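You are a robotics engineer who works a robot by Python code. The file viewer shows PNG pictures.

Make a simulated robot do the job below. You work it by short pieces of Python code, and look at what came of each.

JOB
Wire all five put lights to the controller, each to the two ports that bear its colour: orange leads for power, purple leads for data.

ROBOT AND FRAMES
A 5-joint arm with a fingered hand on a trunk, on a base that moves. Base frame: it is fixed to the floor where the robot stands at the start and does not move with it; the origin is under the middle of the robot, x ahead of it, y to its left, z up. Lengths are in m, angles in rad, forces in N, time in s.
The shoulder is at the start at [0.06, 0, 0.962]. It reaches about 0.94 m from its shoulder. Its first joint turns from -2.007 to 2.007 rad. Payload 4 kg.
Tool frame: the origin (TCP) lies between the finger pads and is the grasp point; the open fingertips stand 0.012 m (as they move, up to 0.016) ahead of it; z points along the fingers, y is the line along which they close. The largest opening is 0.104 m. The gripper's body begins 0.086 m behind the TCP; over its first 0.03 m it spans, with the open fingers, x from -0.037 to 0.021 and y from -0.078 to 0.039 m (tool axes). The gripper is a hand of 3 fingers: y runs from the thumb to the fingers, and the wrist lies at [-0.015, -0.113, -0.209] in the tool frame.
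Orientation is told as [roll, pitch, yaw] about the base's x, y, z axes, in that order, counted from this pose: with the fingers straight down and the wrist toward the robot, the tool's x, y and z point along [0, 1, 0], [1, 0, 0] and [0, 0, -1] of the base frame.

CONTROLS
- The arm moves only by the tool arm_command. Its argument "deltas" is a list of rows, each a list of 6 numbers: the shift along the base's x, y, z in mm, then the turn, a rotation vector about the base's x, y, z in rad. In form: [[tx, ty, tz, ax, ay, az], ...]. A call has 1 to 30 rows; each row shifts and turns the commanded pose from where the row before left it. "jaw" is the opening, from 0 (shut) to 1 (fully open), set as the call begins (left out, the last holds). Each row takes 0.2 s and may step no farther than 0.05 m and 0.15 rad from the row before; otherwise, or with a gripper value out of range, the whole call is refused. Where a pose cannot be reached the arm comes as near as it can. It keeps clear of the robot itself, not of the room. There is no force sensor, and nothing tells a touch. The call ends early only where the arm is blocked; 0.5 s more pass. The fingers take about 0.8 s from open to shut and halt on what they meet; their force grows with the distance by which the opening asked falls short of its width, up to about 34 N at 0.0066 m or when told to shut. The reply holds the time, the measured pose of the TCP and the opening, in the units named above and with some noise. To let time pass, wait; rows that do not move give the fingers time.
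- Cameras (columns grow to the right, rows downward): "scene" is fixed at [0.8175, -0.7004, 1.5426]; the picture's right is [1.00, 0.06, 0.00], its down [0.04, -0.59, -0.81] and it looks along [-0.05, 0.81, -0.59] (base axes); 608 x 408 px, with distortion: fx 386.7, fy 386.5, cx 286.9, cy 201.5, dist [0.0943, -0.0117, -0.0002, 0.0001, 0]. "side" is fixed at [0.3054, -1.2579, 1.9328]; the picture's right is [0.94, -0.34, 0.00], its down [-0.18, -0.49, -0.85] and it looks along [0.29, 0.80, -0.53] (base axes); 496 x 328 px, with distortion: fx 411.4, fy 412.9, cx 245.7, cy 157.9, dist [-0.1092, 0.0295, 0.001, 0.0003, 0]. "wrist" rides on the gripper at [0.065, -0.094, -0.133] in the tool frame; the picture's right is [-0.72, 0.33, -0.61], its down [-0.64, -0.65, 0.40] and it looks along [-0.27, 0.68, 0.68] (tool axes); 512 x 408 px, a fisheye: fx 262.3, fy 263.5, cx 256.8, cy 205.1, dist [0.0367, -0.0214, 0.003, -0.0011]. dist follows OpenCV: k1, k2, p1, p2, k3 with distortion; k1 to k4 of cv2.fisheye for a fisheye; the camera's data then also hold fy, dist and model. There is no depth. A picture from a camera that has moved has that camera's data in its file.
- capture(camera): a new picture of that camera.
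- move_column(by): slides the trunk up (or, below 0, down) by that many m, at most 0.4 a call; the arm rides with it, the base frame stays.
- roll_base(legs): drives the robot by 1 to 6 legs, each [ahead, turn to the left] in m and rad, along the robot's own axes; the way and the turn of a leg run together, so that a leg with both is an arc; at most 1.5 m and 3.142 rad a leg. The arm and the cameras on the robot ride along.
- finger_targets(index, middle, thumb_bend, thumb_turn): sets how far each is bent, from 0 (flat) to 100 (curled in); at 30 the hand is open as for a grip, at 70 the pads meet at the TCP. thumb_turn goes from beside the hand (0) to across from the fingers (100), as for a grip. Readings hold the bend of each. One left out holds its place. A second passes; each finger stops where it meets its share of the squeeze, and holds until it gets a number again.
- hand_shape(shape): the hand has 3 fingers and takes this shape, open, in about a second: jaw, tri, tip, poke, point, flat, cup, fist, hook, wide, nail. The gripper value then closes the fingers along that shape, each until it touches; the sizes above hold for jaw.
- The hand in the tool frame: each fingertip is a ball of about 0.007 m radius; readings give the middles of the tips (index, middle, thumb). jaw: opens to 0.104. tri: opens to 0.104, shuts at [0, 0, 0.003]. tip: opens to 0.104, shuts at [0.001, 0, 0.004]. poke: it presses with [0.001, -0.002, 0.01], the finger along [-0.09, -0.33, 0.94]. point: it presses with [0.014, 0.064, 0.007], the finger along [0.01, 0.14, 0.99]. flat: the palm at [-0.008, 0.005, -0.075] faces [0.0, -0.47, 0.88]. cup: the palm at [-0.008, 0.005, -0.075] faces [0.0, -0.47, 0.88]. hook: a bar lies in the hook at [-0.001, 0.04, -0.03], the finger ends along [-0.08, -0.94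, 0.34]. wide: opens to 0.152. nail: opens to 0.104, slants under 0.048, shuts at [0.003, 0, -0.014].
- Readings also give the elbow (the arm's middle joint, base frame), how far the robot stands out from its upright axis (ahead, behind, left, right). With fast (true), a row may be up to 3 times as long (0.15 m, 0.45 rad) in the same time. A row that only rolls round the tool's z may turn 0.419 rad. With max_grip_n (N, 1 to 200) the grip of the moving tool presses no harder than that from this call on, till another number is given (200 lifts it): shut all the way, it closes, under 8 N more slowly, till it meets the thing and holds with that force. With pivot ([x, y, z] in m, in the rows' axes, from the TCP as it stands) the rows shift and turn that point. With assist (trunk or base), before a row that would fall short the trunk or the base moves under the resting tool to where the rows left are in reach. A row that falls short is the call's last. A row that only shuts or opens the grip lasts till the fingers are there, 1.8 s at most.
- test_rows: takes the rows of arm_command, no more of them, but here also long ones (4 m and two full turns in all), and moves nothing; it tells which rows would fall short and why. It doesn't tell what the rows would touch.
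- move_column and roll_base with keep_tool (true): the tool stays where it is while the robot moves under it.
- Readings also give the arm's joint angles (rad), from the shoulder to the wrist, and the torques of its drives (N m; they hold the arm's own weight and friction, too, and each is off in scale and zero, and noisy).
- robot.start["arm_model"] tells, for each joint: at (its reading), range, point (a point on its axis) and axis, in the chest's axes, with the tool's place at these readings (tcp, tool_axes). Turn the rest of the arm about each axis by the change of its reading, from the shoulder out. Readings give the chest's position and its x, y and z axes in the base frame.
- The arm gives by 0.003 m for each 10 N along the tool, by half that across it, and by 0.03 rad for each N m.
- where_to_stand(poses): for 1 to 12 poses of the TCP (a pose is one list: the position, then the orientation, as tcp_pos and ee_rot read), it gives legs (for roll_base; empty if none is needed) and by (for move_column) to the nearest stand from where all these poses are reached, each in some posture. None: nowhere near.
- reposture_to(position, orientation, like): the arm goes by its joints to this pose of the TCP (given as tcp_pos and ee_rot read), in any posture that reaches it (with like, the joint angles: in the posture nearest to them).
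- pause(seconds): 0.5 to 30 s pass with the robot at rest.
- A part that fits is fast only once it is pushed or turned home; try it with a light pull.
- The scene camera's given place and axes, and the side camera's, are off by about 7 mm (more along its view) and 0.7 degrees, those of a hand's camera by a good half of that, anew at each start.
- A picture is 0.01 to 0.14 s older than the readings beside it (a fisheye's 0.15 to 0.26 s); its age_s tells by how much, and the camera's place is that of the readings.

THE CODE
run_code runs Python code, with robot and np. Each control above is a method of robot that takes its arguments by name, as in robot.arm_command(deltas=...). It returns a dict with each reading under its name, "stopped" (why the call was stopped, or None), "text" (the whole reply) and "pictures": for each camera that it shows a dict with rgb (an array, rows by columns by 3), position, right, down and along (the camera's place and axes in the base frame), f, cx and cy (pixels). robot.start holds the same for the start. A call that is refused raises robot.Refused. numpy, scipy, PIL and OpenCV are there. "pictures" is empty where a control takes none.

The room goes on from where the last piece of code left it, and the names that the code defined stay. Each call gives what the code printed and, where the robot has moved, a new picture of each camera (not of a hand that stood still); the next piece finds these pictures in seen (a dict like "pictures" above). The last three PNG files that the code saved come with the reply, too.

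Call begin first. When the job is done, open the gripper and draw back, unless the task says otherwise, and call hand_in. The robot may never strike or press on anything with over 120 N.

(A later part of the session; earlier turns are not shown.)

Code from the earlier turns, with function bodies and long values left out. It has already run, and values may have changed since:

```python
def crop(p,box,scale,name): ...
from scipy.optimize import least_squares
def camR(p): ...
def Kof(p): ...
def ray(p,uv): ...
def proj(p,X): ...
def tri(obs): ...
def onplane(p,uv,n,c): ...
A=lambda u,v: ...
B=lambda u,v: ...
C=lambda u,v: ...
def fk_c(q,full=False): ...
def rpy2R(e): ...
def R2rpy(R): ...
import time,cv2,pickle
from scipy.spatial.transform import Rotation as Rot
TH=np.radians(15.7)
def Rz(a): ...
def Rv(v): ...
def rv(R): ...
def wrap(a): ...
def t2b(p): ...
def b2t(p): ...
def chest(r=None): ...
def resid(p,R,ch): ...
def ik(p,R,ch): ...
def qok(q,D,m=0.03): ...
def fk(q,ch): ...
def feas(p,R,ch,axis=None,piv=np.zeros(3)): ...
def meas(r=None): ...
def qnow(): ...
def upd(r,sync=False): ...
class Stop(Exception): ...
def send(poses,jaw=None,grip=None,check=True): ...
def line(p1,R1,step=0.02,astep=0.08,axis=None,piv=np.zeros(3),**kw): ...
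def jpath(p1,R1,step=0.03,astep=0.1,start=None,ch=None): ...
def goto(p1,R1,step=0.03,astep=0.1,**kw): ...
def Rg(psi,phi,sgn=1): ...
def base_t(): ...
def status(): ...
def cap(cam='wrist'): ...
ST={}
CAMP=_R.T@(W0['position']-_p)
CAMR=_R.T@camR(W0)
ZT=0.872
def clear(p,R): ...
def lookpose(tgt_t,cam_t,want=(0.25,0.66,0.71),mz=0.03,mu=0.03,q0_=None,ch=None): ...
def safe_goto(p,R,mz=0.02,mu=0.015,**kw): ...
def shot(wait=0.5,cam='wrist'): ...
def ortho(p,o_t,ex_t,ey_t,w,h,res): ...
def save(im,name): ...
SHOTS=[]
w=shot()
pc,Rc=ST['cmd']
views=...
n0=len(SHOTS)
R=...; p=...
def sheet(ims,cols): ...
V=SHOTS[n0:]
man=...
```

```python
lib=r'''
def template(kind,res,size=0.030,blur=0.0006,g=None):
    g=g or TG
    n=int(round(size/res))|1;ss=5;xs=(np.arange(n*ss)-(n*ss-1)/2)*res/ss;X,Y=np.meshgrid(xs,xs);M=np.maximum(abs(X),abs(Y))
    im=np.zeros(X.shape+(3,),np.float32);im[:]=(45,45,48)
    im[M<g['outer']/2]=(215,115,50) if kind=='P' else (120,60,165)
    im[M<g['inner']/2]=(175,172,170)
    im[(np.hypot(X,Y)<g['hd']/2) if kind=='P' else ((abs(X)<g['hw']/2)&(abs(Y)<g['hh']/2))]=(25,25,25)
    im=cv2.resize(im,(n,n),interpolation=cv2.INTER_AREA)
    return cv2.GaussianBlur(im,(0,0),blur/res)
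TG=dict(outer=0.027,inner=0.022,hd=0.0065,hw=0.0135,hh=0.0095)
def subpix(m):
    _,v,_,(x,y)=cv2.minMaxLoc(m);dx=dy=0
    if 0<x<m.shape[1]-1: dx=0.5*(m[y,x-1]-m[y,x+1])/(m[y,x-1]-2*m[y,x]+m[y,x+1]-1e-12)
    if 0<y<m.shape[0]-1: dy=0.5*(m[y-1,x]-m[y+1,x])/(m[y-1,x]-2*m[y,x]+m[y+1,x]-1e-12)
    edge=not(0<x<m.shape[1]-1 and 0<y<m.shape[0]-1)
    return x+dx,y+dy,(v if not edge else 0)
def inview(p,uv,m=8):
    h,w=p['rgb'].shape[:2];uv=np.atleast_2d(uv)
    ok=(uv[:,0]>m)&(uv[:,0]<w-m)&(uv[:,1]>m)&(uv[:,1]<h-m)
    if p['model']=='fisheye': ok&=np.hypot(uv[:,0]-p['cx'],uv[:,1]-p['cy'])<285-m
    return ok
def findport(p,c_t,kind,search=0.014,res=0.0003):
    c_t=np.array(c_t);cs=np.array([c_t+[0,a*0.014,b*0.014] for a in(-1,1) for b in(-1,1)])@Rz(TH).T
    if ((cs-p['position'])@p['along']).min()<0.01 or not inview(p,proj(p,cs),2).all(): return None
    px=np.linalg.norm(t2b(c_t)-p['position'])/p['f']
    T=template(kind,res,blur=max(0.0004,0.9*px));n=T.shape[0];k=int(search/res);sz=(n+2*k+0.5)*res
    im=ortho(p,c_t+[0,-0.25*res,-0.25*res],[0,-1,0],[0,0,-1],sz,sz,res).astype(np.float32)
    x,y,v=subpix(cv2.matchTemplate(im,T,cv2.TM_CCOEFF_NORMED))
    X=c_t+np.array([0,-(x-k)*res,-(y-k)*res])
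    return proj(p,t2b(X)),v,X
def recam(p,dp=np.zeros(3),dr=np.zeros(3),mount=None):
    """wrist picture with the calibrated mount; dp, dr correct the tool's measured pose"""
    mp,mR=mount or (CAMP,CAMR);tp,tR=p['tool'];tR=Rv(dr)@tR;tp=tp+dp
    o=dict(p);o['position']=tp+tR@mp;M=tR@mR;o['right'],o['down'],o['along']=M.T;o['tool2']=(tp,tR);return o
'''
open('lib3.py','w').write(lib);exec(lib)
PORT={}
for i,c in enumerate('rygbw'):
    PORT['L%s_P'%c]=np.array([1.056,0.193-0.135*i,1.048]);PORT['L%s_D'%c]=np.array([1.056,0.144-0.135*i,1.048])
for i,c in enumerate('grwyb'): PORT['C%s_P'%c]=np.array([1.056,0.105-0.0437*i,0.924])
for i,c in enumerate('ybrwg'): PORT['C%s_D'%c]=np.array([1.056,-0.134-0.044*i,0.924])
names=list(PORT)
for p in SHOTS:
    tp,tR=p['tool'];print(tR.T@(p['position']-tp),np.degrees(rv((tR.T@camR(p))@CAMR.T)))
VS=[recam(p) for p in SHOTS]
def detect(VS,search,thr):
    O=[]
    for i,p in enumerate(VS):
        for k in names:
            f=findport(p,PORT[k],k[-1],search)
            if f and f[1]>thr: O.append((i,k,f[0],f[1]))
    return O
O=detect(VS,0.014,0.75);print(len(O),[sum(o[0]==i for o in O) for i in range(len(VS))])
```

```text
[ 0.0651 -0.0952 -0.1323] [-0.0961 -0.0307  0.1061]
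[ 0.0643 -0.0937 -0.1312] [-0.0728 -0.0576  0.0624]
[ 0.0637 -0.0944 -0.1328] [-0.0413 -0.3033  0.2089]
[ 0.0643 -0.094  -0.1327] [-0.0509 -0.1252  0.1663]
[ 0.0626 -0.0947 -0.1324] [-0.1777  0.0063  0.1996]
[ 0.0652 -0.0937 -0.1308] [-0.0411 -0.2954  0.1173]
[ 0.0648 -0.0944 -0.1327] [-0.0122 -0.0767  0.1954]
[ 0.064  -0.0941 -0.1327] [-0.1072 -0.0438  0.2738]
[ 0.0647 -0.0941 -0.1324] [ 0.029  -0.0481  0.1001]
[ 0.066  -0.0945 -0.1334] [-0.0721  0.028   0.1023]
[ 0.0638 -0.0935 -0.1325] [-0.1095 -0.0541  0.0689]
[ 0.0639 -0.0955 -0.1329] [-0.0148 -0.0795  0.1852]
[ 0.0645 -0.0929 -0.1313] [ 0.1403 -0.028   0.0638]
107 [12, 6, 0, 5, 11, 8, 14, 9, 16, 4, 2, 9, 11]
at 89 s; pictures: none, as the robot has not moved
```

```python
NOMP=np.mean([p['tool'][1].T@(p['position']-p['tool'][0]) for p in SHOTS],0)
NOMR=Rot.from_matrix([p['tool'][1].T@camR(p) for p in SHOTS]).mean().as_matrix();print(NOMP,NOMR.T)
def camtool(p):
    R=Rot.from_matrix(camR(p)).as_matrix()@NOMR.T;return p['position']-R@NOMP,R
def BA(shots,O,src,sp=0.0006,sr=0.002,verbose=True):
    nv=len(shots);tools=[p['tool'] if src=='tcp' else camtool(p) for p in shots]
    def unpack(x):
        mp=NOMP+x[:3];mR=Rv(x[3:6])@NOMR;th=x[6];uC,uL,zC,zL=x[7:11];vs=x[11:31]
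        P={k:Rz(th)@np.array([uC if k[0]=='C' else uL,vs[j],zC if k[0]=='C' else zL]) for j,k in enumerate(names)}
        return mp,mR,P,x[31:].reshape(nv,6)
    byv=[[o for o in O if o[0]==i] for i in range(nv)]
    def f(x):
        mp,mR,P,d=unpack(x);res=[]
        for i in range(nv):
            if not byv[i]: continue
            q=dict(shots[i]);q['tool']=tools[i];q=recam(q,d[i,:3],d[i,3:],(mp,mR))
            res.append(((np.atleast_2d(proj(q,[P[o[1]] for o in byv[i]]))-[o[2] for o in byv[i]])/0.15).ravel())
        return np.r_[np.concatenate(res),(d/([sp]*3+[sr]*3)).ravel(),x[:3]/0.005,x[3:6]/0.01]
    x0=np.r_[np.zeros(6),TH,PORT['Cg_P'][0],PORT['Lg_P'][0],PORT['Cg_P'][2],PORT['Lg_P'][2],[PORT[k][1] for k in names],np.zeros(6*nv)]
    o=least_squares(f,x0,x_scale=1e-3,loss='soft_l1',f_scale=2.0);x=o.x;mp,mR,P,d=unpack(x)
    sd=np.sqrt(np.diag(np.linalg.inv(o.jac.T@o.jac)))
    if verbose:
        print(src,'cost',o.cost,'px rms',np.sqrt(np.mean((o.fun[:2*len(O)]*0.15)**2)),'pose rms',d.std(0)*1000)
        print(' mount',x[:3]*1000,np.degrees(x[3:6]),'th',np.degrees(x[6]),x[7:11],'sd',sd[:12]*1000);print(' v',x[11:31])
    return x,unpack(x)
ra=BA(SHOTS,O,'tcp');rb=BA(SHOTS,O,'cam')
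```

```text
[ 0.0644 -0.0942 -0.1323] [[-0.7194  0.3259 -0.6134]
 [-0.6406 -0.6527  0.4046]
 [-0.2685  0.684   0.6783]]
tcp cost 30.63296041886107 px rms 0.043877389703539514 pose rms [0.6723 0.4874 0.5606 1.2281 1.2485 0.7709]
 mount [-1.043  -2.7522 -3.321 ] [ 0.1325  0.4588 -0.2566] th 17.665971160999174 [1.0538 1.0534 0.9237 1.0492] sd [0.3205 0.5399 0.6804 0.8672 0.8172 0.8704 1.0409 0.9756 0.9555 0.7742 0.5941 1.1411]
 v [ 0.1571  0.1072  0.0219 -0.0281 -0.1134 -0.1634 -0.2487 -0.2988 -0.3841 -0.4342  0.068   0.025  -0.0182 -0.0613 -0.1044 -0.1726 -0.2157 -0.2589 -0.3021
 -0.3452]
cam cost 21.34395906376767 px rms 0.04324572804760827 pose rms [0.2396 0.3424 0.647  0.7416 0.6053 0.942 ]
 mount [-1.157  -2.5427 -3.0357] [ 0.1219  0.4484 -0.2534] th 17.644924527097093 [1.0537 1.0534 0.9235 1.0489] sd [0.3269 0.5736 0.7607 0.8412 0.7948 0.8604 1.009  1.0715 1.0574 0.7973 0.6051 1.1295]
 v [ 0.157   0.107   0.0219 -0.0281 -0.1133 -0.1632 -0.2484 -0.2984 -0.3836 -0.4336  0.0679  0.0249 -0.0182 -0.0613 -0.1043 -0.1724 -0.2155 -0.2586 -0.3018
 -0.3449]
at 89 s; pictures: none, as the robot has not moved
```

```python
x=(ra[0]+rb[0])/2
TH=x[6];CAMP=NOMP+x[:3];CAMR=Rv(x[3:6])@NOMR
PORT={k:np.array([x[7] if k[0]=='C' else x[8],x[11+j],x[9] if k[0]=='C' else x[10]]) for j,k in enumerate(names)}
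UP=1.0535
lib=r'''
def avgtool(p):
    a=p['tool'];b=camtool(p);return (a[0]+b[0])/2,Rv(0.5*rv(b[1]@a[1].T))@a[1]
def localize(p0,sp=0.0005,sr=0.0012,search=0.006,thr=0.85,skip=()):
    """tool pose from the readings, refined on the free ports in view"""
    q=dict(p0);q['tool']=avgtool(p0);p=recam(q);O=[]
    for k in names:
        if k in skip or k in DONE: continue
        f=findport(p,PORT[k],k[-1],search)
        if f and f[1]>thr: O.append((k,f[0],f[1]))
    d=np.zeros(6);e=None
    if O:
        X=np.array([t2b(PORT[o[0]]) for o in O]);U=np.array([o[1] for o in O])
        g=lambda d:np.r_[((np.atleast_2d(proj(recam(q,d[:3],d[3:]),X))-U)/0.1).ravel(),d/([sp]*3+[sr]*3)]
        o=least_squares(g,d,x_scale=1e-3,loss='soft_l1',f_scale=2.);d=o.x;e=np.sqrt(np.mean((o.fun[:-6]*0.1)**2))
    p=recam(q,d[:3],d[3:]);p['ports']=[o[0] for o in O];p['locerr']=e;p['locd']=d;return p
'''
open('lib4.py','w').write(lib);exec(lib);DONE=set()
VS=[localize(p) for p in SHOTS]
for p in VS: print(len(p['ports']),p['locerr'],p['locd']*1000)
# port geometry from the mean of the nearest views
ims=[]
for kind in 'PD':
    acc=[]
    for p in VS:
        for k in p['ports']:
            if k[-1]==kind and np.linalg.norm(p['position']-t2b(PORT[k]))<0.235: acc.append(ortho(p,PORT[k],[0,-1,0],[0,0,-1],0.04001,0.04001,0.0001).astype(float))
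    m=np.mean(acc,0);ims.append(m.astype(np.uint8));print(kind,len(acc))
    g=m[:,:,1]
    for prof in (g[195:205].mean(0),g[:,195:205].mean(1)):
        lev=(prof[200]+prof[120:280].max())/2;i=np.where(np.diff((prof>lev).astype(int))!=0)[0];print('  edges mm',(i+1-200)/10)
save(np.hstack(ims),'a.png')
save(sheet([cv2.resize(im,None,fx=7,fy=7,interpolation=cv2.INTER_CUBIC) for im in [SHOTS[2]['rgb'][5:105,50:130],SHOTS[2]['rgb'][135:235,55:135],SHOTS[2]['rgb'][145:245,135:215],SHOTS[-1]['rgb'][90:190,105:185],SHOTS[-1]['rgb'][185:285,105:185],SHOTS[-1]['rgb'][135:235,0:80]]],3),'b.png')
```

```text
13 0.062091586864328085 [ 0.1292  0.3158  0.2199  1.036   0.5582 -1.0633]
7 0.042723289496683234 [ 1.1682  0.2427 -1.1412  0.8383  1.251   0.8027]
0 None [0. 0. 0. 0. 0. 0.]
5 0.03302620569519901 [ 0.0499  0.1292  0.1287  0.3054 -0.7005 -0.3192]
11 0.03377022189273873 [-0.8704  0.64    0.4382 -0.7375  0.0166 -0.646 ]
8 0.04244702754585864 [ 0.034  -0.0091 -0.291  -1.4486 -0.4179  0.2333]
13 0.0627877877350623 [ 0.0233 -0.3999  0.1737  0.327  -0.1963 -0.0598]
10 0.05465080277381302 [-0.0544 -0.6441  0.1404  0.0369 -1.2538  0.5171]
16 0.0333890176400888 [-0.3796 -0.3274  0.472  -0.915  -0.2566  1.387 ]
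4 0.030882902022641875 [ 0.0332 -0.0673 -0.2435  0.1736 -0.5651  0.044 ]
2 0.0336875258922247 [-0.2092 -0.1037  0.1027  0.5957  0.4523 -0.4686]
11 0.034389397805382464 [ 0.2722  0.329  -1.1583  0.1212 -0.7509 -0.2894]
11 0.038765750943760814 [ 0.013   0.1574 -0.2872  1.9614  1.3274 -0.7509]
P 5
  edges mm [-12.6  -3.2   2.9  12.7]
  edges mm [-18.6 -12.8  -3.    3.   12.7]
D 9
  edges mm [-11.4  -6.4   6.4  11.4]
  edges mm [-16.  -11.3  -4.4   4.4  11.4]
at 89 s; pictures: a.png, b.png
```

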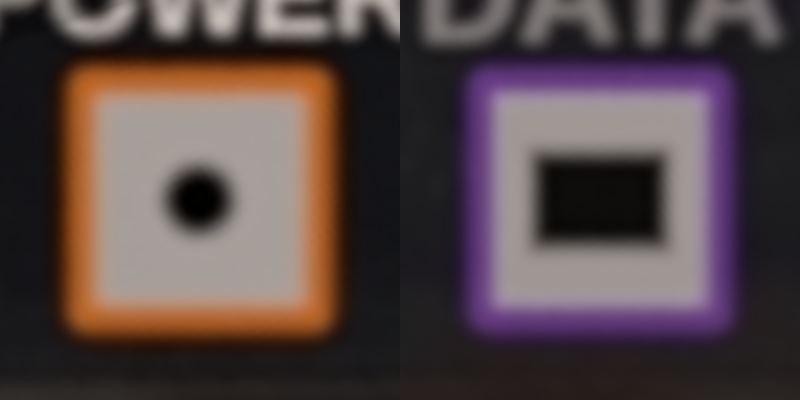

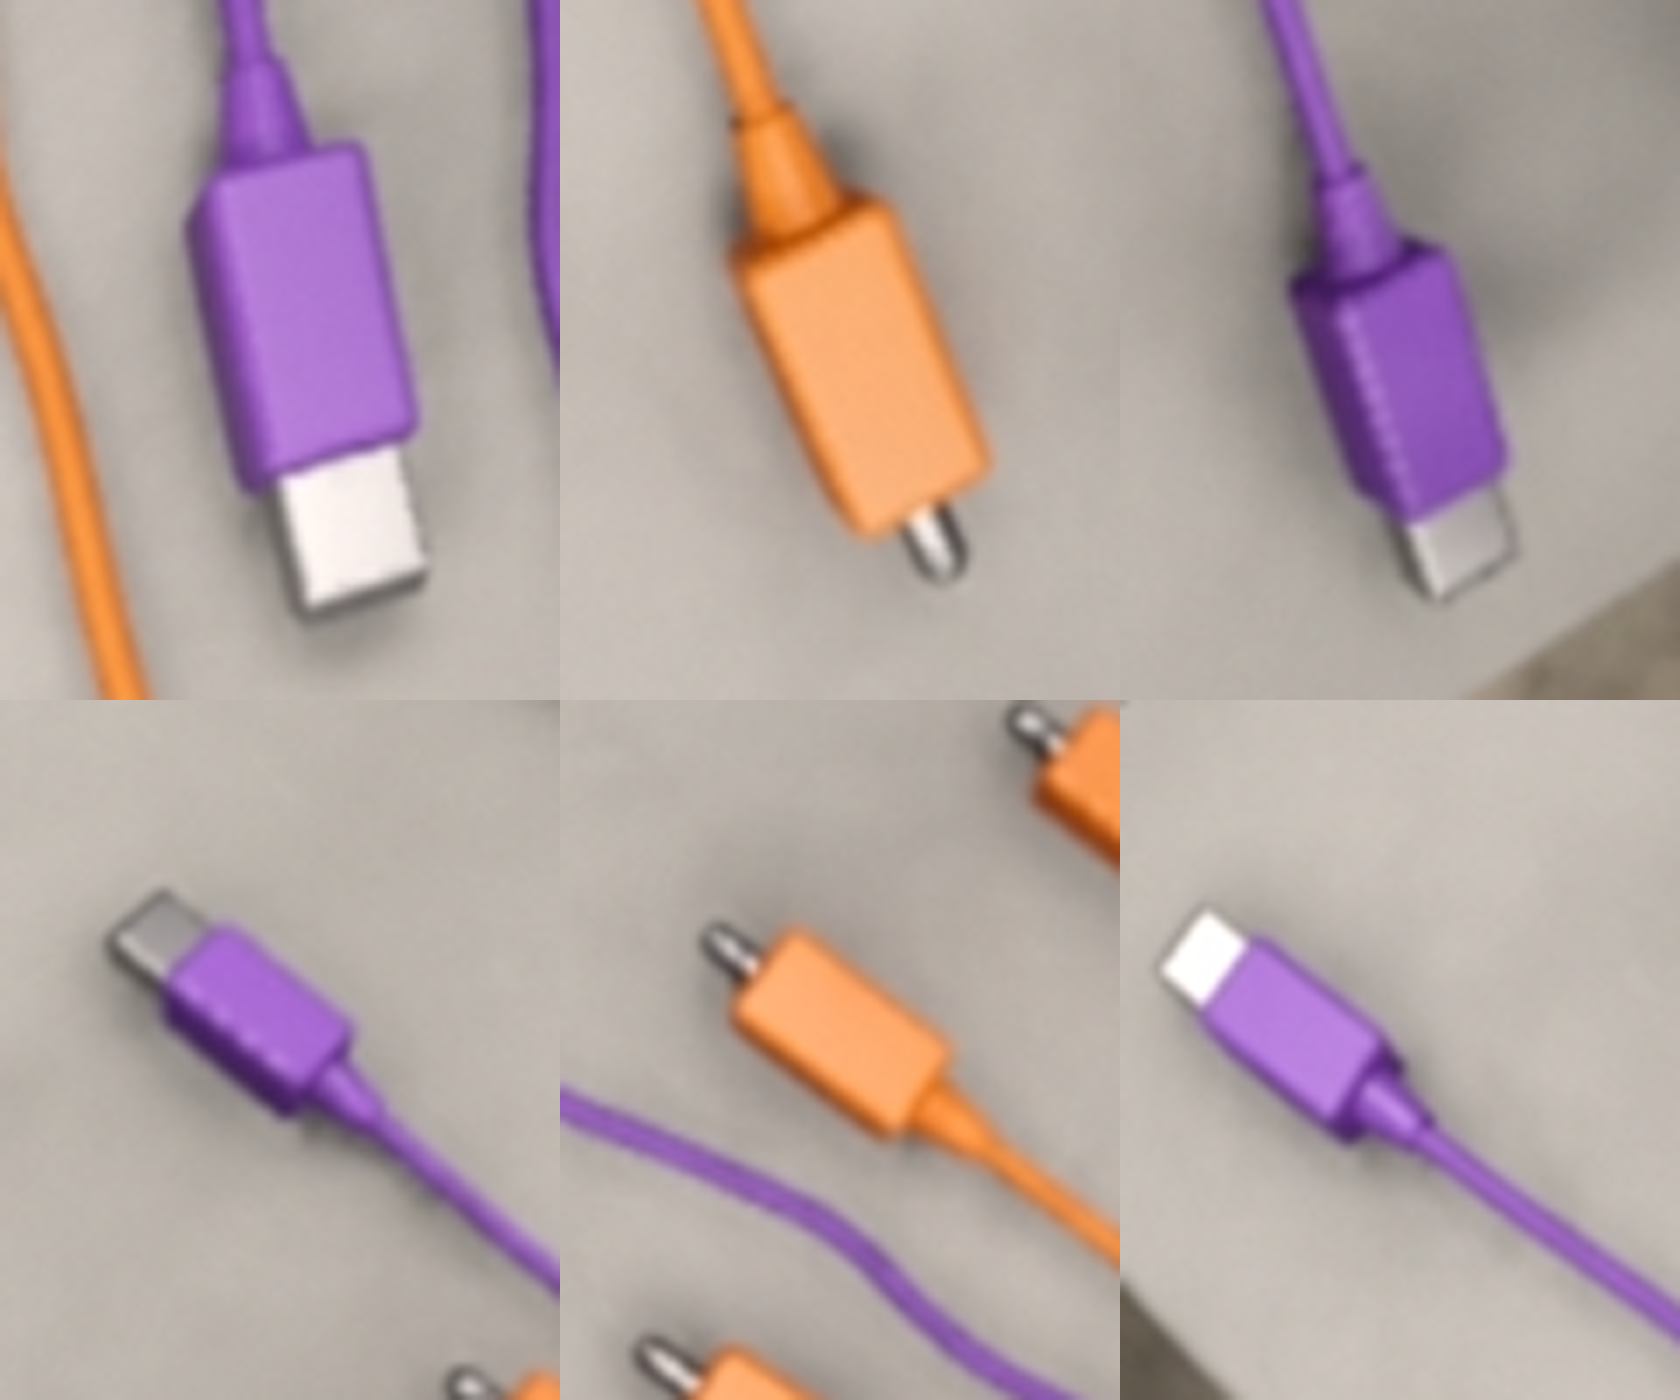

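```python
lib=r'''
from scipy.special import ndtr
import itertools
DIM={'P':dict(L=0.025,W=0.0135,H=0.0135,T=0.009,tw=0.005,th=0.005,B=0.011,b0=0.0038,b1=0.0024,r=0.001),
     'D':dict(L=0.025,W=0.015,H=0.0135,T=0.012,tw=0.0117,th=0.008,B=0.011,b0=0.0038,b1=0.0024,r=0.001)}
_S=np.array(list(itertools.product([-1,1],repeat=3)),float)
_O=np.array([[1,0,0],[0,1,0],[0,0,1],[.707,.707,0],[.707,0,.707],[0,.707,.707],[.577,.577,.577]])
_a=np.linspace(0,2*np.pi,12,endpoint=False);_C=np.c_[np.zeros(12),np.cos(_a),np.sin(_a)]
def rbox(c,h,r): return (c+_S[:,None]*((h-r)+r*_O)[None]).reshape(-1,3)
def sdist(P2,pix):
    h=cv2.convexHull(P2.astype(np.float32),returnPoints=False)[:,0];a=P2[h];e=np.roll(a,-1,0)-a
    l=np.linalg.norm(e,axis=1);k=l>1e-4;a=a[k];n=np.c_[e[k,1],-e[k,0]]/l[k,None]
    if len(a)<3: return np.full(len(pix),99.)
    if ((P2.mean(0)-a)*n).sum()>0: n=-n
    return (pix@n.T-(a*n).sum(1)).max(1)
def parts(kind,g):
    bc=np.array([-g['L']/2,0,0]);bh=np.array([g['L'],g['W'],g['H']])/2
    body=(rbox(bc,bh,g['r']),bc,bh)
    if kind=='D':
        tc=np.array([g['T']/2,0,0]);th=np.array([g['T'],g['tw'],g['th']])/2;tip=(rbox(tc,th,0.0005),tc,th)
    else:
        r=g['tw']/2;tip=(np.vstack([_C*r]+[_C*r*np.cos(t)+[g['T']-r+r*np.sin(t),0,0] for t in (0,.5,1,1.5)]),None,None)
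    boot=(np.vstack([_C*g['b0']+[-g['L'],0,0],_C*g['b1']+[-g['L']-g['B'],0,0]]),None,None)
    return [tip,body,boot]
class View:
    def __init__(s,p,kind,X,R,margin=4,mask=None,front=None,bg=None):
        s.p=p;s.kind=kind;g=DIM[kind];c=X+R@[-0.01,0,0];z=c-p['position'];s.dist=np.linalg.norm(z);z/=s.dist
        x=np.cross(p['down'],z);x/=np.linalg.norm(x);s.Rv=np.array([x,np.cross(z,x),z]).T
        P=parts(kind,g);uv=proj(p,np.vstack([a[0] for a in P])@R.T+X);h,w=p['rgb'].shape[:2]
        lo=np.maximum(uv.min(0)-margin-2,0).astype(int);hi=np.minimum(uv.max(0)+margin+3,[w,h]).astype(int);s.box=(*lo,*hi)
        U,Vv=np.meshgrid(np.arange(lo[0],hi[0]),np.arange(lo[1],hi[1]));uv=np.c_[U.ravel(),Vv.ravel()]
        d=ray(p,uv)@s.Rv;pix=d[:,:2]/d[:,2:]*p['f']
        ds=[sdist(s.pr(a[0]@R.T+X),pix) for a in P];k=np.min(ds,0)<margin
        k&=inview(p,uv,1)
        cab=np.vstack([_C*0.004+[-g['L']-g['B']+0.0015,0,0],_C*0.005+[-g['L']-g['B']-0.02,0,0]])
        k&=sdist(s.pr(cab@R.T+X),pix)>0.5
        if mask is not None: k&=~mask[uv[:,1],uv[:,0]]
        s.uv=uv[k];s.pix=pix[k];s.I=p['rgb'][s.uv[:,1],s.uv[:,0]].astype(float);s.w=np.ones(len(s.I))
        s.n=(s.pix-s.pix.mean(0))/30;s.sig=0.75
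        s.bg=None if bg is None else bg[s.uv[:,1],s.uv[:,0]].astype(float)
    def pr(s,P):
        c=(P-s.p['position'])@s.Rv;return c[:,:2]/c[:,2:]*s.p['f']
    def design(s,X,R,g=None):
        g=g or DIM[s.kind];P=parts(s.kind,g);cam=R.T@(s.p['position']-X)
        order=[0,1,2] if cam[0]>0 else ([2,1,0] if cam[0]<-g['L'] else [1,0,2])
        rest=np.ones(len(s.pix));cols=[];s.lab=[]
        for i in order:
            pts,c,h=P[i];d=sdist(s.pr(pts@R.T+X),s.pix);al=ndtr(-d/s.sig);cov=al*rest;rest=rest*(1-al)
            if c is None:
                cols.append(cov);s.lab.append(i)
                if i==0:
                    a,b=s.pr(np.array([[0,0,0],[g['T'],0,0]])@R.T+X);n=np.array([a[1]-b[1],b[0]-a[0]]);n/=np.linalg.norm(n)+1e-9
                    t=(s.pix-a)@n/(g['tw']/2/s.dist*s.p['f'])
                    for t0 in (-0.35,0.35): cols.append(cov*np.exp(-((t-t0)/0.4)**2)*ndtr((-d-1.5)/0.7));s.lab.append(3)
                continue
            ws=[]
            for ax in range(3):
                sg=np.sign(cam[ax]-c[ax])
                if abs(cam[ax]-c[ax])<=h[ax]: ws.append(np.zeros(len(d)));continue
                ws.append(ndtr(-sdist(s.pr((c+_S[_S[:,ax]==sg]*h)@R.T+X),s.pix)/(s.sig*1.25))+1e-9)
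            ws=np.array(ws);ws/=ws.sum(0)+1e-12
            for w in ws: cols.append(cov*w);s.lab.append(i)
        s.rest=rest
        cols+=[rest,rest*s.n[:,0],rest*s.n[:,1]];s.lab+=[4,3,3]
        return np.array(cols).T
    def res(s,X,R,g=None,keep=False):
        A=s.design(X,R,g);Aw=A*s.w[:,None];I=s.I
        lab=np.array(s.lab);c0=np.zeros((len(lab),3));c0[lab==0]=120;c0[(lab==1)|(lab==2)]=COL[s.kind];c0[lab==4]=170
        lam=0.05
        C=c0+np.linalg.solve(Aw.T@Aw+lam*np.eye(len(lab)),Aw.T@((I-A@c0)*s.w[:,None]))
        E=I-A@C;m=E.mean(1,keepdims=True);E=(E-m)+LW*m
        if keep: s.model=A@C;s.E=E;s.C=C
        return (E*s.w[:,None]).ravel()
    def reweight(s,X,R,g=None,c=14.):
        s.res(X,R,g,True);s.w=1/np.sqrt(1+(np.linalg.norm(s.E,axis=1)/c)**2)
    def picture(s,X,R,g=None,k=6,size=None):
        g=g or DIM[s.kind];x0,y0,x1,y1=s.box
        if size: cx,cy=(x0+x1)//2,(y0+y1)//2;x0,y0=max(0,cx-size//2),max(0,cy-size//2);x1,y1=x0+size,y0+size
        im=cv2.resize(s.p['rgb'][y0:y1,x0:x1],None,fx=k,fy=k,interpolation=cv2.INTER_CUBIC)
        for pts,c,h in parts(s.kind,g):
            uv=(proj(s.p,pts@R.T+X)-[x0,y0]+.5)*k-.5
            cv2.polylines(im,[(cv2.convexHull(uv.astype(np.float32))*16).astype(np.int32)],True,(0,255,0),1,cv2.LINE_AA,4)
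        return im
LW=0.45;COL={'P':(235,135,60),'D':(135,70,180)}
def colmask(im,kind):
    f=im.astype(float);r,g,b=f[...,0],f[...,1],f[...,2]
    if kind=='P': return (r-b>0.42*r)&(r>90)&(g>0.3*r)&(g<0.78*r)
    return (b-g>0.3*b)&(b>60)&(r>g+0.1*b)&(r<b)
def gn(f,x0,h,iters=6,tol=0.02):
    x=np.array(x0,float);h=np.array(h,float);r=f(x);lam=1e-3
    for it in range(iters):
        J=np.array([(f(x+e*h)-r) for e in np.eye(len(x))]).T;H=J.T@J;gr=J.T@r
        for k in range(6):
            d=-np.linalg.solve(H+lam*np.diag(np.diag(H))+1e-9*np.eye(len(x)),gr);r1=f(x+d*h)
            if r1@r1<r@r: x=x+d*h;r=r1;lam/=5;break
            lam=lam*8+1e-3
        else: break
        if np.abs(d).max()<tol*20: break
    return x,r,H
def flat(u,v,psi,kind,zt=None,g=None):
    g=g or DIM[kind];return t2b([u,v,(zt or ZT)+g['H']/2]),Rz(psi+TH)
'''
open('lib5.py','w').write(lib);exec(lib)
VS=[localize(p) for p in SHOTS]
# hand mask from the pixels that stay dark in the views over the bright table
HM=np.max([p['rgb'].astype(int).sum(2) for p in (SHOTS[0],SHOTS[1],SHOTS[2],SHOTS[4],SHOTS[-1])],0)
poly=np.array([[243,236],[262,215],[290,182],[322,155],[332,142],[362,142],[420,166],[480,195],[512,178],[512,408],[430,408],[424,350],[385,320],[360,272],[292,307],[272,305],[262,301],[236,293],[224,280],[228,265],[243,259],[272,259],[280,240],[258,251],[246,249]])
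HAND=cv2.fillPoly(np.zeros((408,512),np.uint8),[poly],1);HAND=cv2.dilate(HAND,np.ones((5,5),np.uint8))>0
for a,b,c in [((5,(0,0)),0,0)]: pass
o=[tri([(VS[-1],np.array(a)),(VS[-2],np.array(b))]) for a,b in [((139,137),(166,43)),((237,182),(87,104)),((166,67),(211,103)),((238,100),(153,150)),((199,40),(228,148)),((286,89),(152,211))]]
for X,e in o: print(b2t(X),e)
```

```text
[0.7937 0.1767 0.8476] [array([-1.4, -1.4]), array([-1.6,  0.5])]
[0.8323 0.0568 0.8397] [array([-0.9, -1. ]), array([-1.2,  0.3])]
[0.8957 0.2219 0.8487] [array([0.1, 0.1]), array([ 0.1, -0. ])]
[0.9276 0.1191 0.8512] [array([0.5, 0.5]), array([ 0.7, -0.2])]
[0.9744 0.2288 0.8541] [array([-0.7, -0.7]), array([-0.9,  0.3])]
[1.0174 0.0792 0.853 ] [array([-0.4, -0.4]), array([-0.5,  0.2])]
at 89 s; pictures: none, as the robot has not moved
```

```python
ZT=0.841
lib=r'''
def findplugs(p,region=(0.62,1.05,-0.62,0.33),res=0.001,mask=None):
    """rough plug places (table frame) in one picture: thick coloured blobs, cable side gives the direction"""
    u0,u1,v0,v1=region;q=dict(p);im=p['rgb'].copy()
    if p['model']=='fisheye': im[HAND if mask is None else mask]=0
    q['rgb']=im;c=[(u0+u1)/2,(v0+v1)/2,ZT+0.008];o=ortho(q,c,[0,-1,0],[-1,0,0],v1-v0,u1-u0,res);out=[]
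    for kind in 'PD':
        m=colmask(o,kind).astype(np.uint8);op=cv2.morphologyEx(m,cv2.MORPH_OPEN,cv2.getStructuringElement(cv2.MORPH_ELLIPSE,(11,11)))
        n,lab,st,cen=cv2.connectedComponentsWithStats(op)
        for i in range(1,n):
            if st[i,4]<200 or st[i,4]>1500: continue
            x,y=cen[i];best=None
            for a in np.radians(np.arange(0,360,3)):
                rr=np.arange(14,30);sc=cv2.remap(cv2.GaussianBlur(m.astype(np.float32),(0,0),1.5),(x+rr*np.cos(a)).astype(np.float32)[None],(y+rr*np.sin(a)).astype(np.float32)[None],cv2.INTER_LINEAR).sum() if False else m[np.clip((y+rr*np.sin(a)).round().astype(int),0,m.shape[0]-1),np.clip((x+rr*np.cos(a)).round().astype(int),0,m.shape[1]-1)].sum()
                best=(best or [])+[sc]
            b=np.array(best,float);b=np.convolve(np.r_[b[-3:],b,b[:3]],[1,2,3,4,3,2,1],'valid');a=np.radians(3*b.argmax())
            psi=np.arctan2(np.cos(a),np.sin(a));u=u1-(y+.5)*res;v=v1-(x+.5)*res
            out.append((kind,u+0.0135*np.cos(psi),v+0.0135*np.sin(psi),psi,st[i,4]))
    return out,o
def fitflat(ps,kind,u,v,psi,masks=None,rounds=3,tilt=False):
    x=np.array([u,v,psi,0,0,0.])
    def pose(x):
        X,R=flat(*x[:3],kind)
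        if len(x)>3: X=X+[0,0,x[3]];R=R@Rv([x[4],x[5],0])
        return X,R
    x=x[:3];h=[5e-5,5e-5,2e-3]
    for k,(mg,sg) in enumerate([(8,2.0),(5,1.0),(4,0.75),(4,0.75)][:rounds+(1 if tilt else 0)]):
        if k==3: x=np.r_[x,0,0,0];h=h+[5e-5,2e-3,2e-3]
        vs=[View(p,kind,*pose(x),margin=mg,mask=((HAND if masks is None else masks) if p['model']=='fisheye' else None)) for p in ps]
        for w in vs:
            w.sig=sg
            if k: w.reweight(*pose(x))
        x,r,H=gn(lambda x:np.r_[np.concatenate([w.res(*pose(x)) for w in vs]),x[3:4]/0.001*20,x[4:]/0.2*20],x,h,iters=8)
    return x,np.sqrt(np.mean(r**2)),vs,pose(x)
'''
open('lib6.py','w').write(lib);exec(lib)
found=[]
for i,p in enumerate(VS):
    out,o=findplugs(p)
    for f in out:
        if f[1]<1.035: found.append((i,)+f)
G=[]
for f in found:
    for g in G:
        if g[0][1]==f[1] and np.hypot(g[0][2]-f[2],g[0][3]-f[3])<0.015: g.append(f);break
    else: G.append([f])
for g in G: print(g[0][1],np.median([f[2:5] for f in g],0),[f[0] for f in g])
```

```text
D [ 0.7386 -0.3749 -1.5708] [0, 12]
P [ 0.9777 -0.374  -1.5184] [1, 3, 4, 5, 7, 8]
P [0.7584 0.3032 0.9425] [1]
D [ 0.9279 -0.4907 -1.5184] [1, 3, 4, 5, 7, 8]
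D [ 0.8184 -0.5505 -1.5708] [1, 2, 4, 5, 7]
P [ 1.0207 -0.5071  0.6283] [2, 7]
P [ 0.7679 -0.511  -1.597 ] [2, 4]
P [ 0.7104 -0.4967 -1.6493] [2, 4]
D [ 0.9322 -0.4809 -1.5184] [2]
D [ 0.793  -0.4229 -1.5708] [2]
P [ 1.0287 -0.5244 -1.4661] [3, 4, 5, 8]
P [ 0.6626 -0.5249 -1.6232] [4]
P [1.0282 0.0959 1.021 ] [6, 12]
P [0.977  0.2432 1.5184] [6, 9, 10, 11, 12]
D [0.9276 0.1284 1.5446] [6, 10, 11, 12]
D [0.8932 0.233  1.4923] [6, 9, 11, 12]
P [1.0201 0.0893 1.5184] [7, 10, 11]
D [ 0.8574 -0.3881 -1.597 ] [7, 8]
P [0.7676 0.1023 1.5708] [10, 11, 12]
P [0.7161 0.1145 1.5708] [10, 11, 12]
D [0.8265 0.0656 1.5708] [10, 11, 12]
D [0.7946 0.1854 1.5446] [11, 12]
P [ 0.7154 -0.4733  1.4661] [12]
P [0.666  0.0906 1.5708] [12]
D [0.675  0.2438 1.6755] [12]
at 89 s; pictures: none, as the robot has not moved
```

```python
sets=[('P',0.7676,0.1023,1.57,[10,11,12]),('P',0.7161,0.1145,1.57,[10,11,12]),('P',0.977,0.243,1.52,[6,9,10,12]),('P',0.7679,-0.511,-1.6,[2,4]),('P',0.9777,-0.374,-1.52,[1,4,5,7,8]),
('D',0.8265,0.0656,1.57,[10,11,12]),('D',0.9276,0.1284,1.54,[6,10,11,12]),('D',0.7946,0.1854,1.54,[11,12]),('D',0.8184,-0.5505,-1.57,[2,4]),('D',0.9279,-0.4907,-1.52,[2,3,4,5])]
t=time.time();F=[]
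for kind,u,v,psi,ids in sets:
    x,e,vs,_=fitflat([VS[i] for i in ids],kind,u,v,psi);F.append([kind,x,ids]);print(kind,x,e)
print(time.time()-t)
keys=['L','W','H','T','tw','th','B','b0','b1','r']
for kind in 'PD':
    FF=[f for f in F if f[0]==kind];zt=ZT;off=[np.zeros((len(f[2]),3)) for f in FF]
    for rnd in range(3):
        VV=[[View(VS[i],kind,flat(*f[1],kind,zt)[0]+o,flat(*f[1],kind,zt)[1],mask=HAND) for i,o in zip(f[2],of)] for f,of in zip(FF,off)]
        for f,vs,of in zip(FF,VV,off):
            def ff(y):
                X,R=flat(*y[:3],kind,zt);o=y[3:].reshape(-1,3)
                return np.r_[np.concatenate([w.res(X+oo,R) for w,oo in zip(vs,o)]),y[3:]/0.0003*30]
            for w,oo in zip(vs,of): w.reweight(flat(*f[1],kind,zt)[0]+oo,flat(*f[1],kind,zt)[1])
            y,r,H=gn(ff,np.r_[f[1],of.ravel()],[5e-5,5e-5,2e-3]+[5e-5]*of.size,iters=3);f[1]=y[:3];of[:]=y[3:].reshape(-1,3)
        def fg(y):
            g=dict(zip(keys,y[:10]));o=[]
            for f,vs,of in zip(FF,VV,off):
                X,R=flat(*f[1],kind,y[10],g);X=X+R[:,0]*y[11]
                o+=[w.res(X+oo,R,g) for w,oo in zip(vs,of)]
            return np.r_[np.concatenate(o),(y[:10]-[DIM[kind][k] for k in keys])/0.001*20]
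        y,r,H=gn(fg,[DIM[kind][k] for k in keys]+[zt,0],[5e-5]*12,iters=3);DIM[kind]=dict(zip(keys,y[:10]));zt=y[10]
        print(kind,dict(zip(keys,(y[:10]*1000).round(2).tolist())),'zt',zt,'rms',np.sqrt(np.mean(r**2)),'offz',np.round([of[:,2].mean()*1000 for of in off],2))
    ims=[w.picture(flat(*f[1],kind,zt)[0]+o,flat(*f[1],kind,zt)[1],k=3,size=90) for f,vs,of in zip(FF,VV,off) for w,o in zip(vs,of)]
    save(sheet(ims,6),'a%s.png'%kind)
print(time.time()-t)
```

```text
P [0.7683 0.1036 1.5728] 5.403117429412885
P [0.7155 0.1176 1.566 ] 5.312520738516577
P [0.9766 0.2441 1.5879] 5.30261032852148
P [ 0.7693 -0.5103 -1.5776] 5.055336191214212
P [ 0.9766 -0.3746 -1.6057] 5.346318799995118
D [0.8264 0.0673 1.5973] 5.003293698412566
D [0.9268 0.1287 1.5732] 4.702520790701495
D [0.7952 0.1855 1.5972] 4.978064138614248
D [ 0.8208 -0.5444 -1.6277] 4.662949649733778
D [ 0.9285 -0.4848 -1.5535] 5.191723264216002
10.120802402496338
P {'L': 26.32, 'W': 14.44, 'H': 13.07, 'T': 9.19, 'tw': 5.74, 'th': 5.0, 'B': 11.09, 'b0': 4.17, 'b1': 2.77, 'r': 1.43} zt 0.8417748155438506 rms 4.700371275168623 offz [0.18 0.13 0.14 0.23 0.13]
P {'L': 27.2, 'W': 15.06, 'H': 12.97, 'T': 9.21, 'tw': 6.12, 'th': 5.0, 'B': 11.1, 'b0': 4.38, 'b1': 2.96, 'r': 1.72} zt 0.8422687330694678 rms 4.526560705673654 offz [0.3  0.22 0.21 0.29 0.18]
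P {'L': 27.88, 'W': 15.48, 'H': 13.03, 'T': 9.22, 'tw': 6.37, 'th': 5.0, 'B': 11.07, 'b0': 4.47, 'b1': 2.98, 'r': 2.03} zt 0.8426262247441252 rms 4.375121247601229 offz [0.38 0.28 0.25 0.31 0.2 ]
D {'L': 26.26, 'W': 15.01, 'H': 13.48, 'T': 11.49, 'tw': 12.13, 'th': 9.36, 'B': 11.11, 'b0': 4.26, 'b1': 2.81, 'r': 1.34} zt 0.84147176970812 rms 4.430498368741461 offz [0.2  0.12 0.16 0.12 0.16]
D {'L': 27.29, 'W': 15.64, 'H': 13.83, 'T': 11.29, 'tw': 12.35, 'th': 9.64, 'B': 11.08, 'b0': 4.46, 'b1': 2.94, 'r': 2.2} zt 0.8418190187356384 rms 4.1815827042400615 offz [0.31 0.19 0.22 0.17 0.27]
D {'L': 27.91, 'W': 15.89, 'H': 13.62, 'T': 11.28, 'tw': 12.44, 'th': 9.33, 'B': 11.01, 'b0': 4.53, 'b1': 2.83, 'r': 2.4} zt 0.8423564580344495 rms 4.050902157553044 offz [0.34 0.23 0.23 0.17 0.31]
50.2549889087677
at 89 s; pictures: aP.png, aD.png
```

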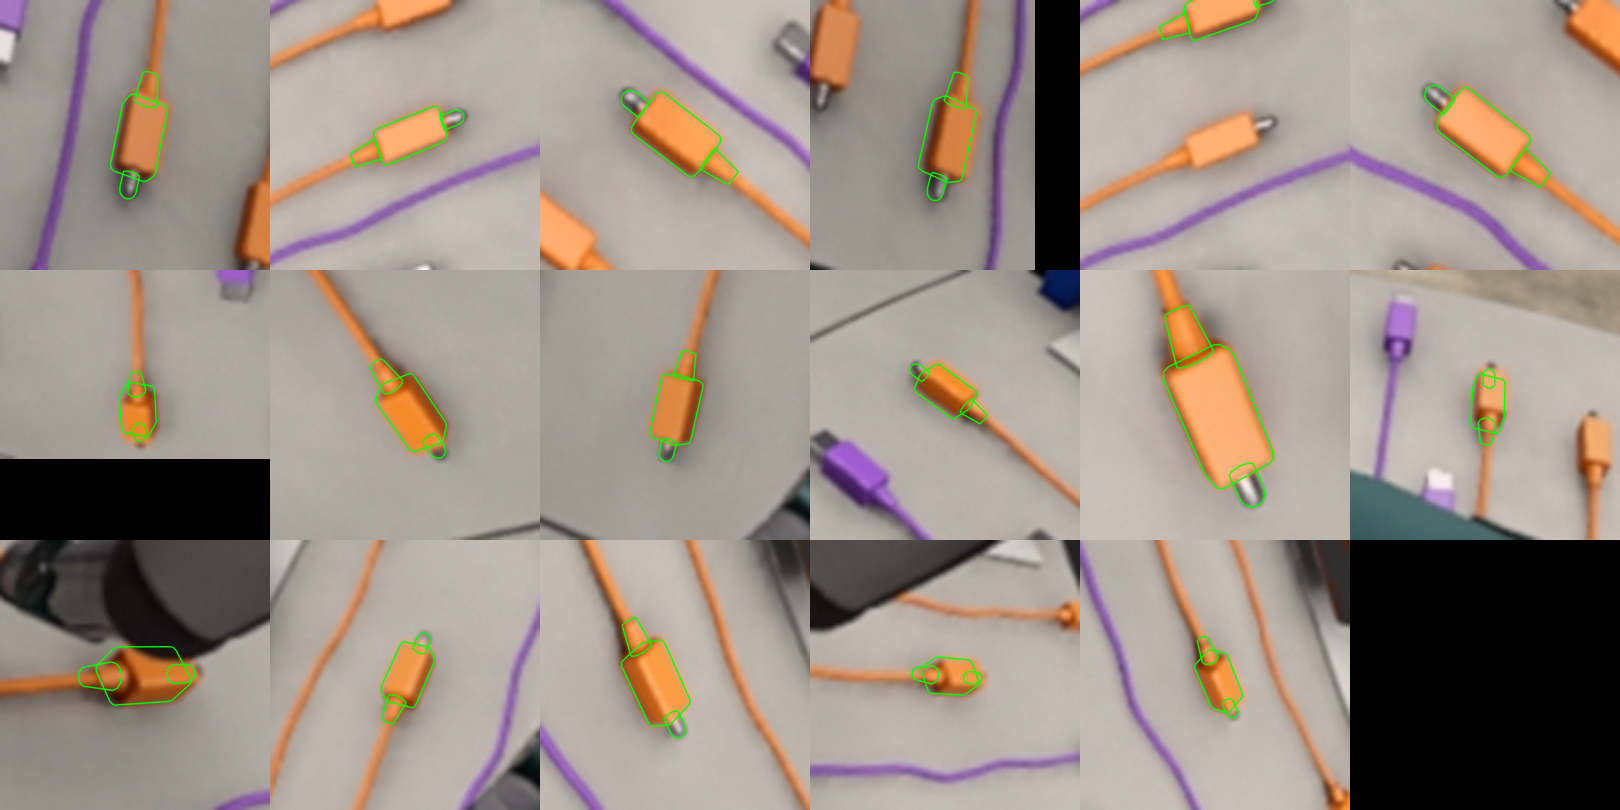

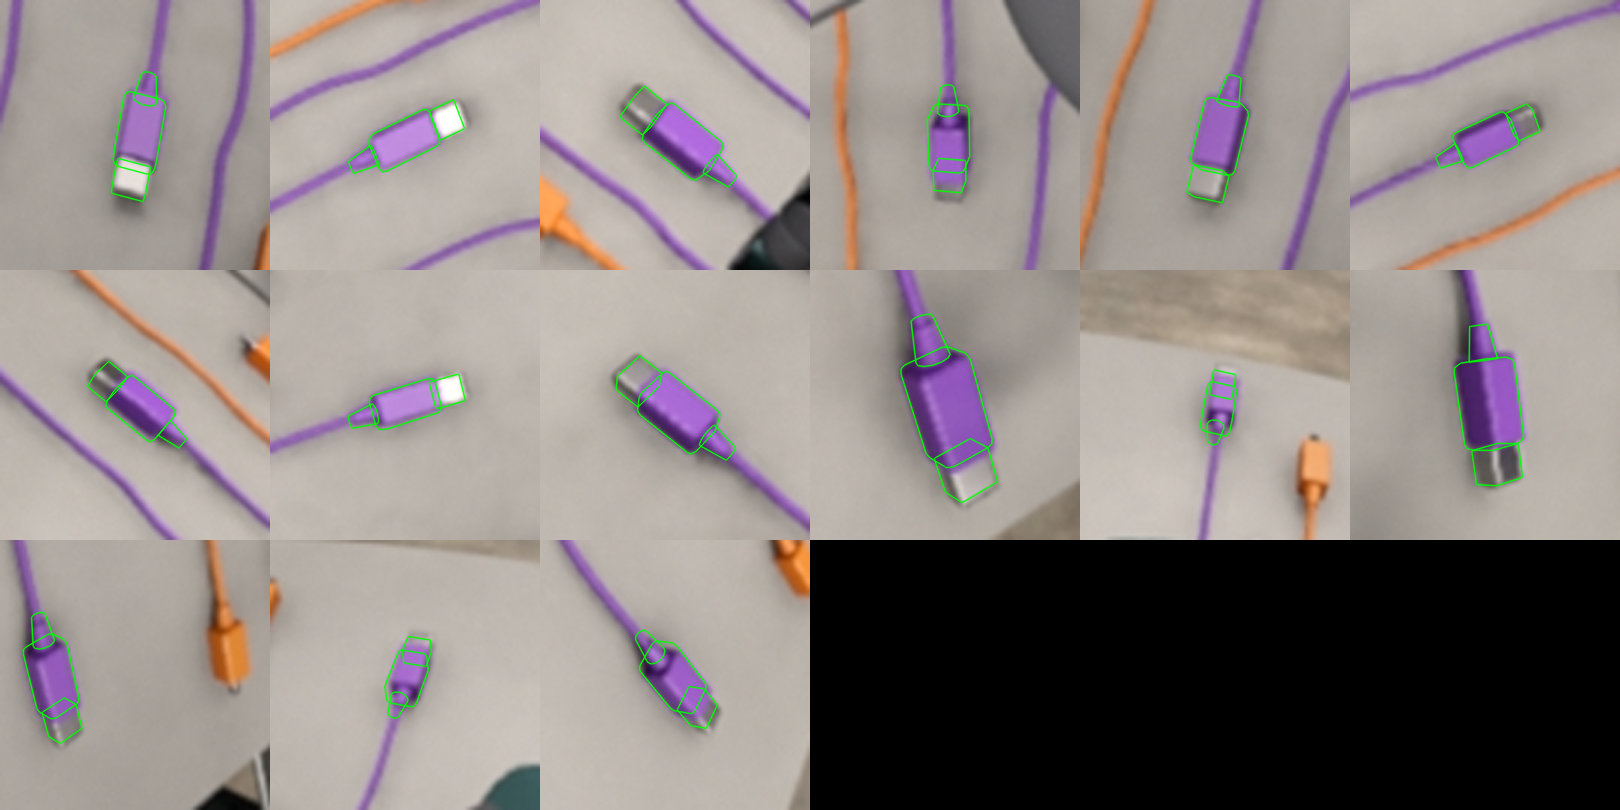

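```python
t=time.time()
for kind in 'PD':
    FF=[f for f in F if f[0]==kind];zt=0.8425;sig=0.75
    items=[(j,i) for j,f in enumerate(FF) for i in f[2] if not(kind=='P' and i==1)]
    y=np.r_[[DIM[kind][k] for k in keys],zt,sig,np.concatenate([f[1] for f in FF]),np.zeros(3*len(items))]
    h=np.r_[[5e-5]*11,0.02,[5e-5,5e-5,2e-3]*len(FF),[5e-5]*3*len(items)]
    def loc(y,n):
        j=items[n][0];g=dict(zip(keys,y[:10]));X,R=flat(*y[12+3*j:15+3*j],kind,y[10],g);o=12+3*len(FF)+3*n
        return X+y[o:o+3],R,g
    for rnd in range(9):
        H=np.zeros((len(y),len(y)));gr=np.zeros(len(y));tot=[];ws=[]
        for n,(j,i) in enumerate(items):
            X,R,g=loc(y,n);DIM[kind]=g;w=View(VS[i],kind,X,R,mask=HAND);w.sig=y[11];w.reweight(X,R,g,c=25.);r=w.res(X,R,g);tot.append(r);ws.append(w)
            o=12+3*len(FF)+3*n;idx=list(range(12))+[12+3*j,13+3*j,14+3*j,o,o+1,o+2];J=[]
            for a in idx:
                y1=y.copy();y1[a]+=h[a];w.sig=y1[11];J.append(w.res(*loc(y1,n))-r)
            w.sig=y[11];J=np.array(J).T;H[np.ix_(idx,idx)]+=J.T@J;gr[idx]+=J.T@r
        for a in range(12+3*len(FF),len(y)): k=h[a]/0.0004*40;H[a,a]+=k*k;gr[a]+=k*y[a]/0.0004*40
        y=y-1.3*np.linalg.solve(H+0.5*np.eye(len(y)),gr)*h
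        if rnd%2==0: print(kind,dict(zip(keys,(y[:10]*1000).round(2).tolist())),'zt %.4f sig %.2f'%(y[10],y[11]),'rms',np.sqrt(np.mean(np.concatenate(tot)**2)))
    DIM[kind]=dict(zip(keys,y[:10]));ims=[]
    for n in ([2,5,9,12] if kind=='P' else [2,5,9,11]):
        w=ws[n];w.res(*loc(y,n),keep=True);x0,y0,x1,y1=w.box
        for val in (w.I,w.model,128+3*(w.I-w.model)):
            im=np.zeros((80,80,3),np.uint8);k=(w.uv[:,1]-y0<80)&(w.uv[:,0]-x0<80);im[w.uv[k,1]-y0,w.uv[k,0]-x0]=np.clip(val[k],0,255);ims.append(cv2.resize(im,None,fx=3,fy=3,interpolation=cv2.INTER_NEAREST))
    save(sheet(ims,6),'a%s.png'%kind)
print(time.time()-t)
```

```text
P {'L': 28.55, 'W': 16.18, 'H': 12.97, 'T': 8.29, 'tw': 5.97, 'th': 5.0, 'B': 10.99, 'b0': 4.29, 'b1': 2.94, 'r': 3.04} zt 0.8456 sig 1.27 rms 6.911135386266029
P {'L': 28.48, 'W': 15.62, 'H': 13.31, 'T': 8.43, 'tw': 5.91, 'th': 5.0, 'B': 10.17, 'b0': 4.1, 'b1': 2.93, 'r': 2.95} zt 0.8493 sig 1.11 rms 4.70492029334412
P {'L': 28.45, 'W': 15.59, 'H': 13.19, 'T': 8.58, 'tw': 6.11, 'th': 5.0, 'B': 9.64, 'b0': 4.05, 'b1': 3.06, 'r': 2.88} zt 0.8495 sig 1.11 rms 4.495121427914098
P {'L': 28.44, 'W': 15.58, 'H': 13.16, 'T': 8.59, 'tw': 6.18, 'th': 5.0, 'B': 8.86, 'b0': 4.02, 'b1': 3.18, 'r': 2.86} zt 0.8495 sig 1.11 rms 4.477655996559782
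P {'L': 28.44, 'W': 15.58, 'H': 13.14, 'T': 8.59, 'tw': 6.19, 'th': 5.0, 'B': 8.03, 'b0': 3.97, 'b1': 3.33, 'r': 2.85} zt 0.8495 sig 1.11 rms 4.445128553944981
D {'L': 27.94, 'W': 15.77, 'H': 13.89, 'T': 11.4, 'tw': 12.52, 'th': 9.12, 'B': 10.94, 'b0': 4.45, 'b1': 2.84, 'r': 2.86} zt 0.8449 sig 1.19 rms 6.36429288415741
D {'L': 28.06, 'W': 15.61, 'H': 12.9, 'T': 11.92, 'tw': 12.35, 'th': 8.05, 'B': 10.7, 'b0': 4.04, 'b1': 2.84, 'r': 2.4} zt 0.8493 sig 1.01 rms 4.497750118623169
D {'L': 27.99, 'W': 15.59, 'H': 12.81, 'T': 11.98, 'tw': 12.34, 'th': 7.73, 'B': 10.48, 'b0': 3.99, 'b1': 2.94, 'r': 2.34} zt 0.8495 sig 0.99 rms 4.348955335825881
D {'L': 27.97, 'W': 15.59, 'H': 12.8, 'T': 11.99, 'tw': 12.35, 'th': 7.69, 'B': 10.24, 'b0': 3.97, 'b1': 2.98, 'r': 2.33} zt 0.8495 sig 0.99 rms 4.339507478375793
D {'L': 27.96, 'W': 15.58, 'H': 12.79, 'T': 11.99, 'tw': 12.35, 'th': 7.67, 'B': 9.87, 'b0': 3.95, 'b1': 3.06, 'r': 2.32} zt 0.8495 sig 0.99 rms 4.332353481056437
28.30236506462097
at 89 s; pictures: aP.png, aD.png
```

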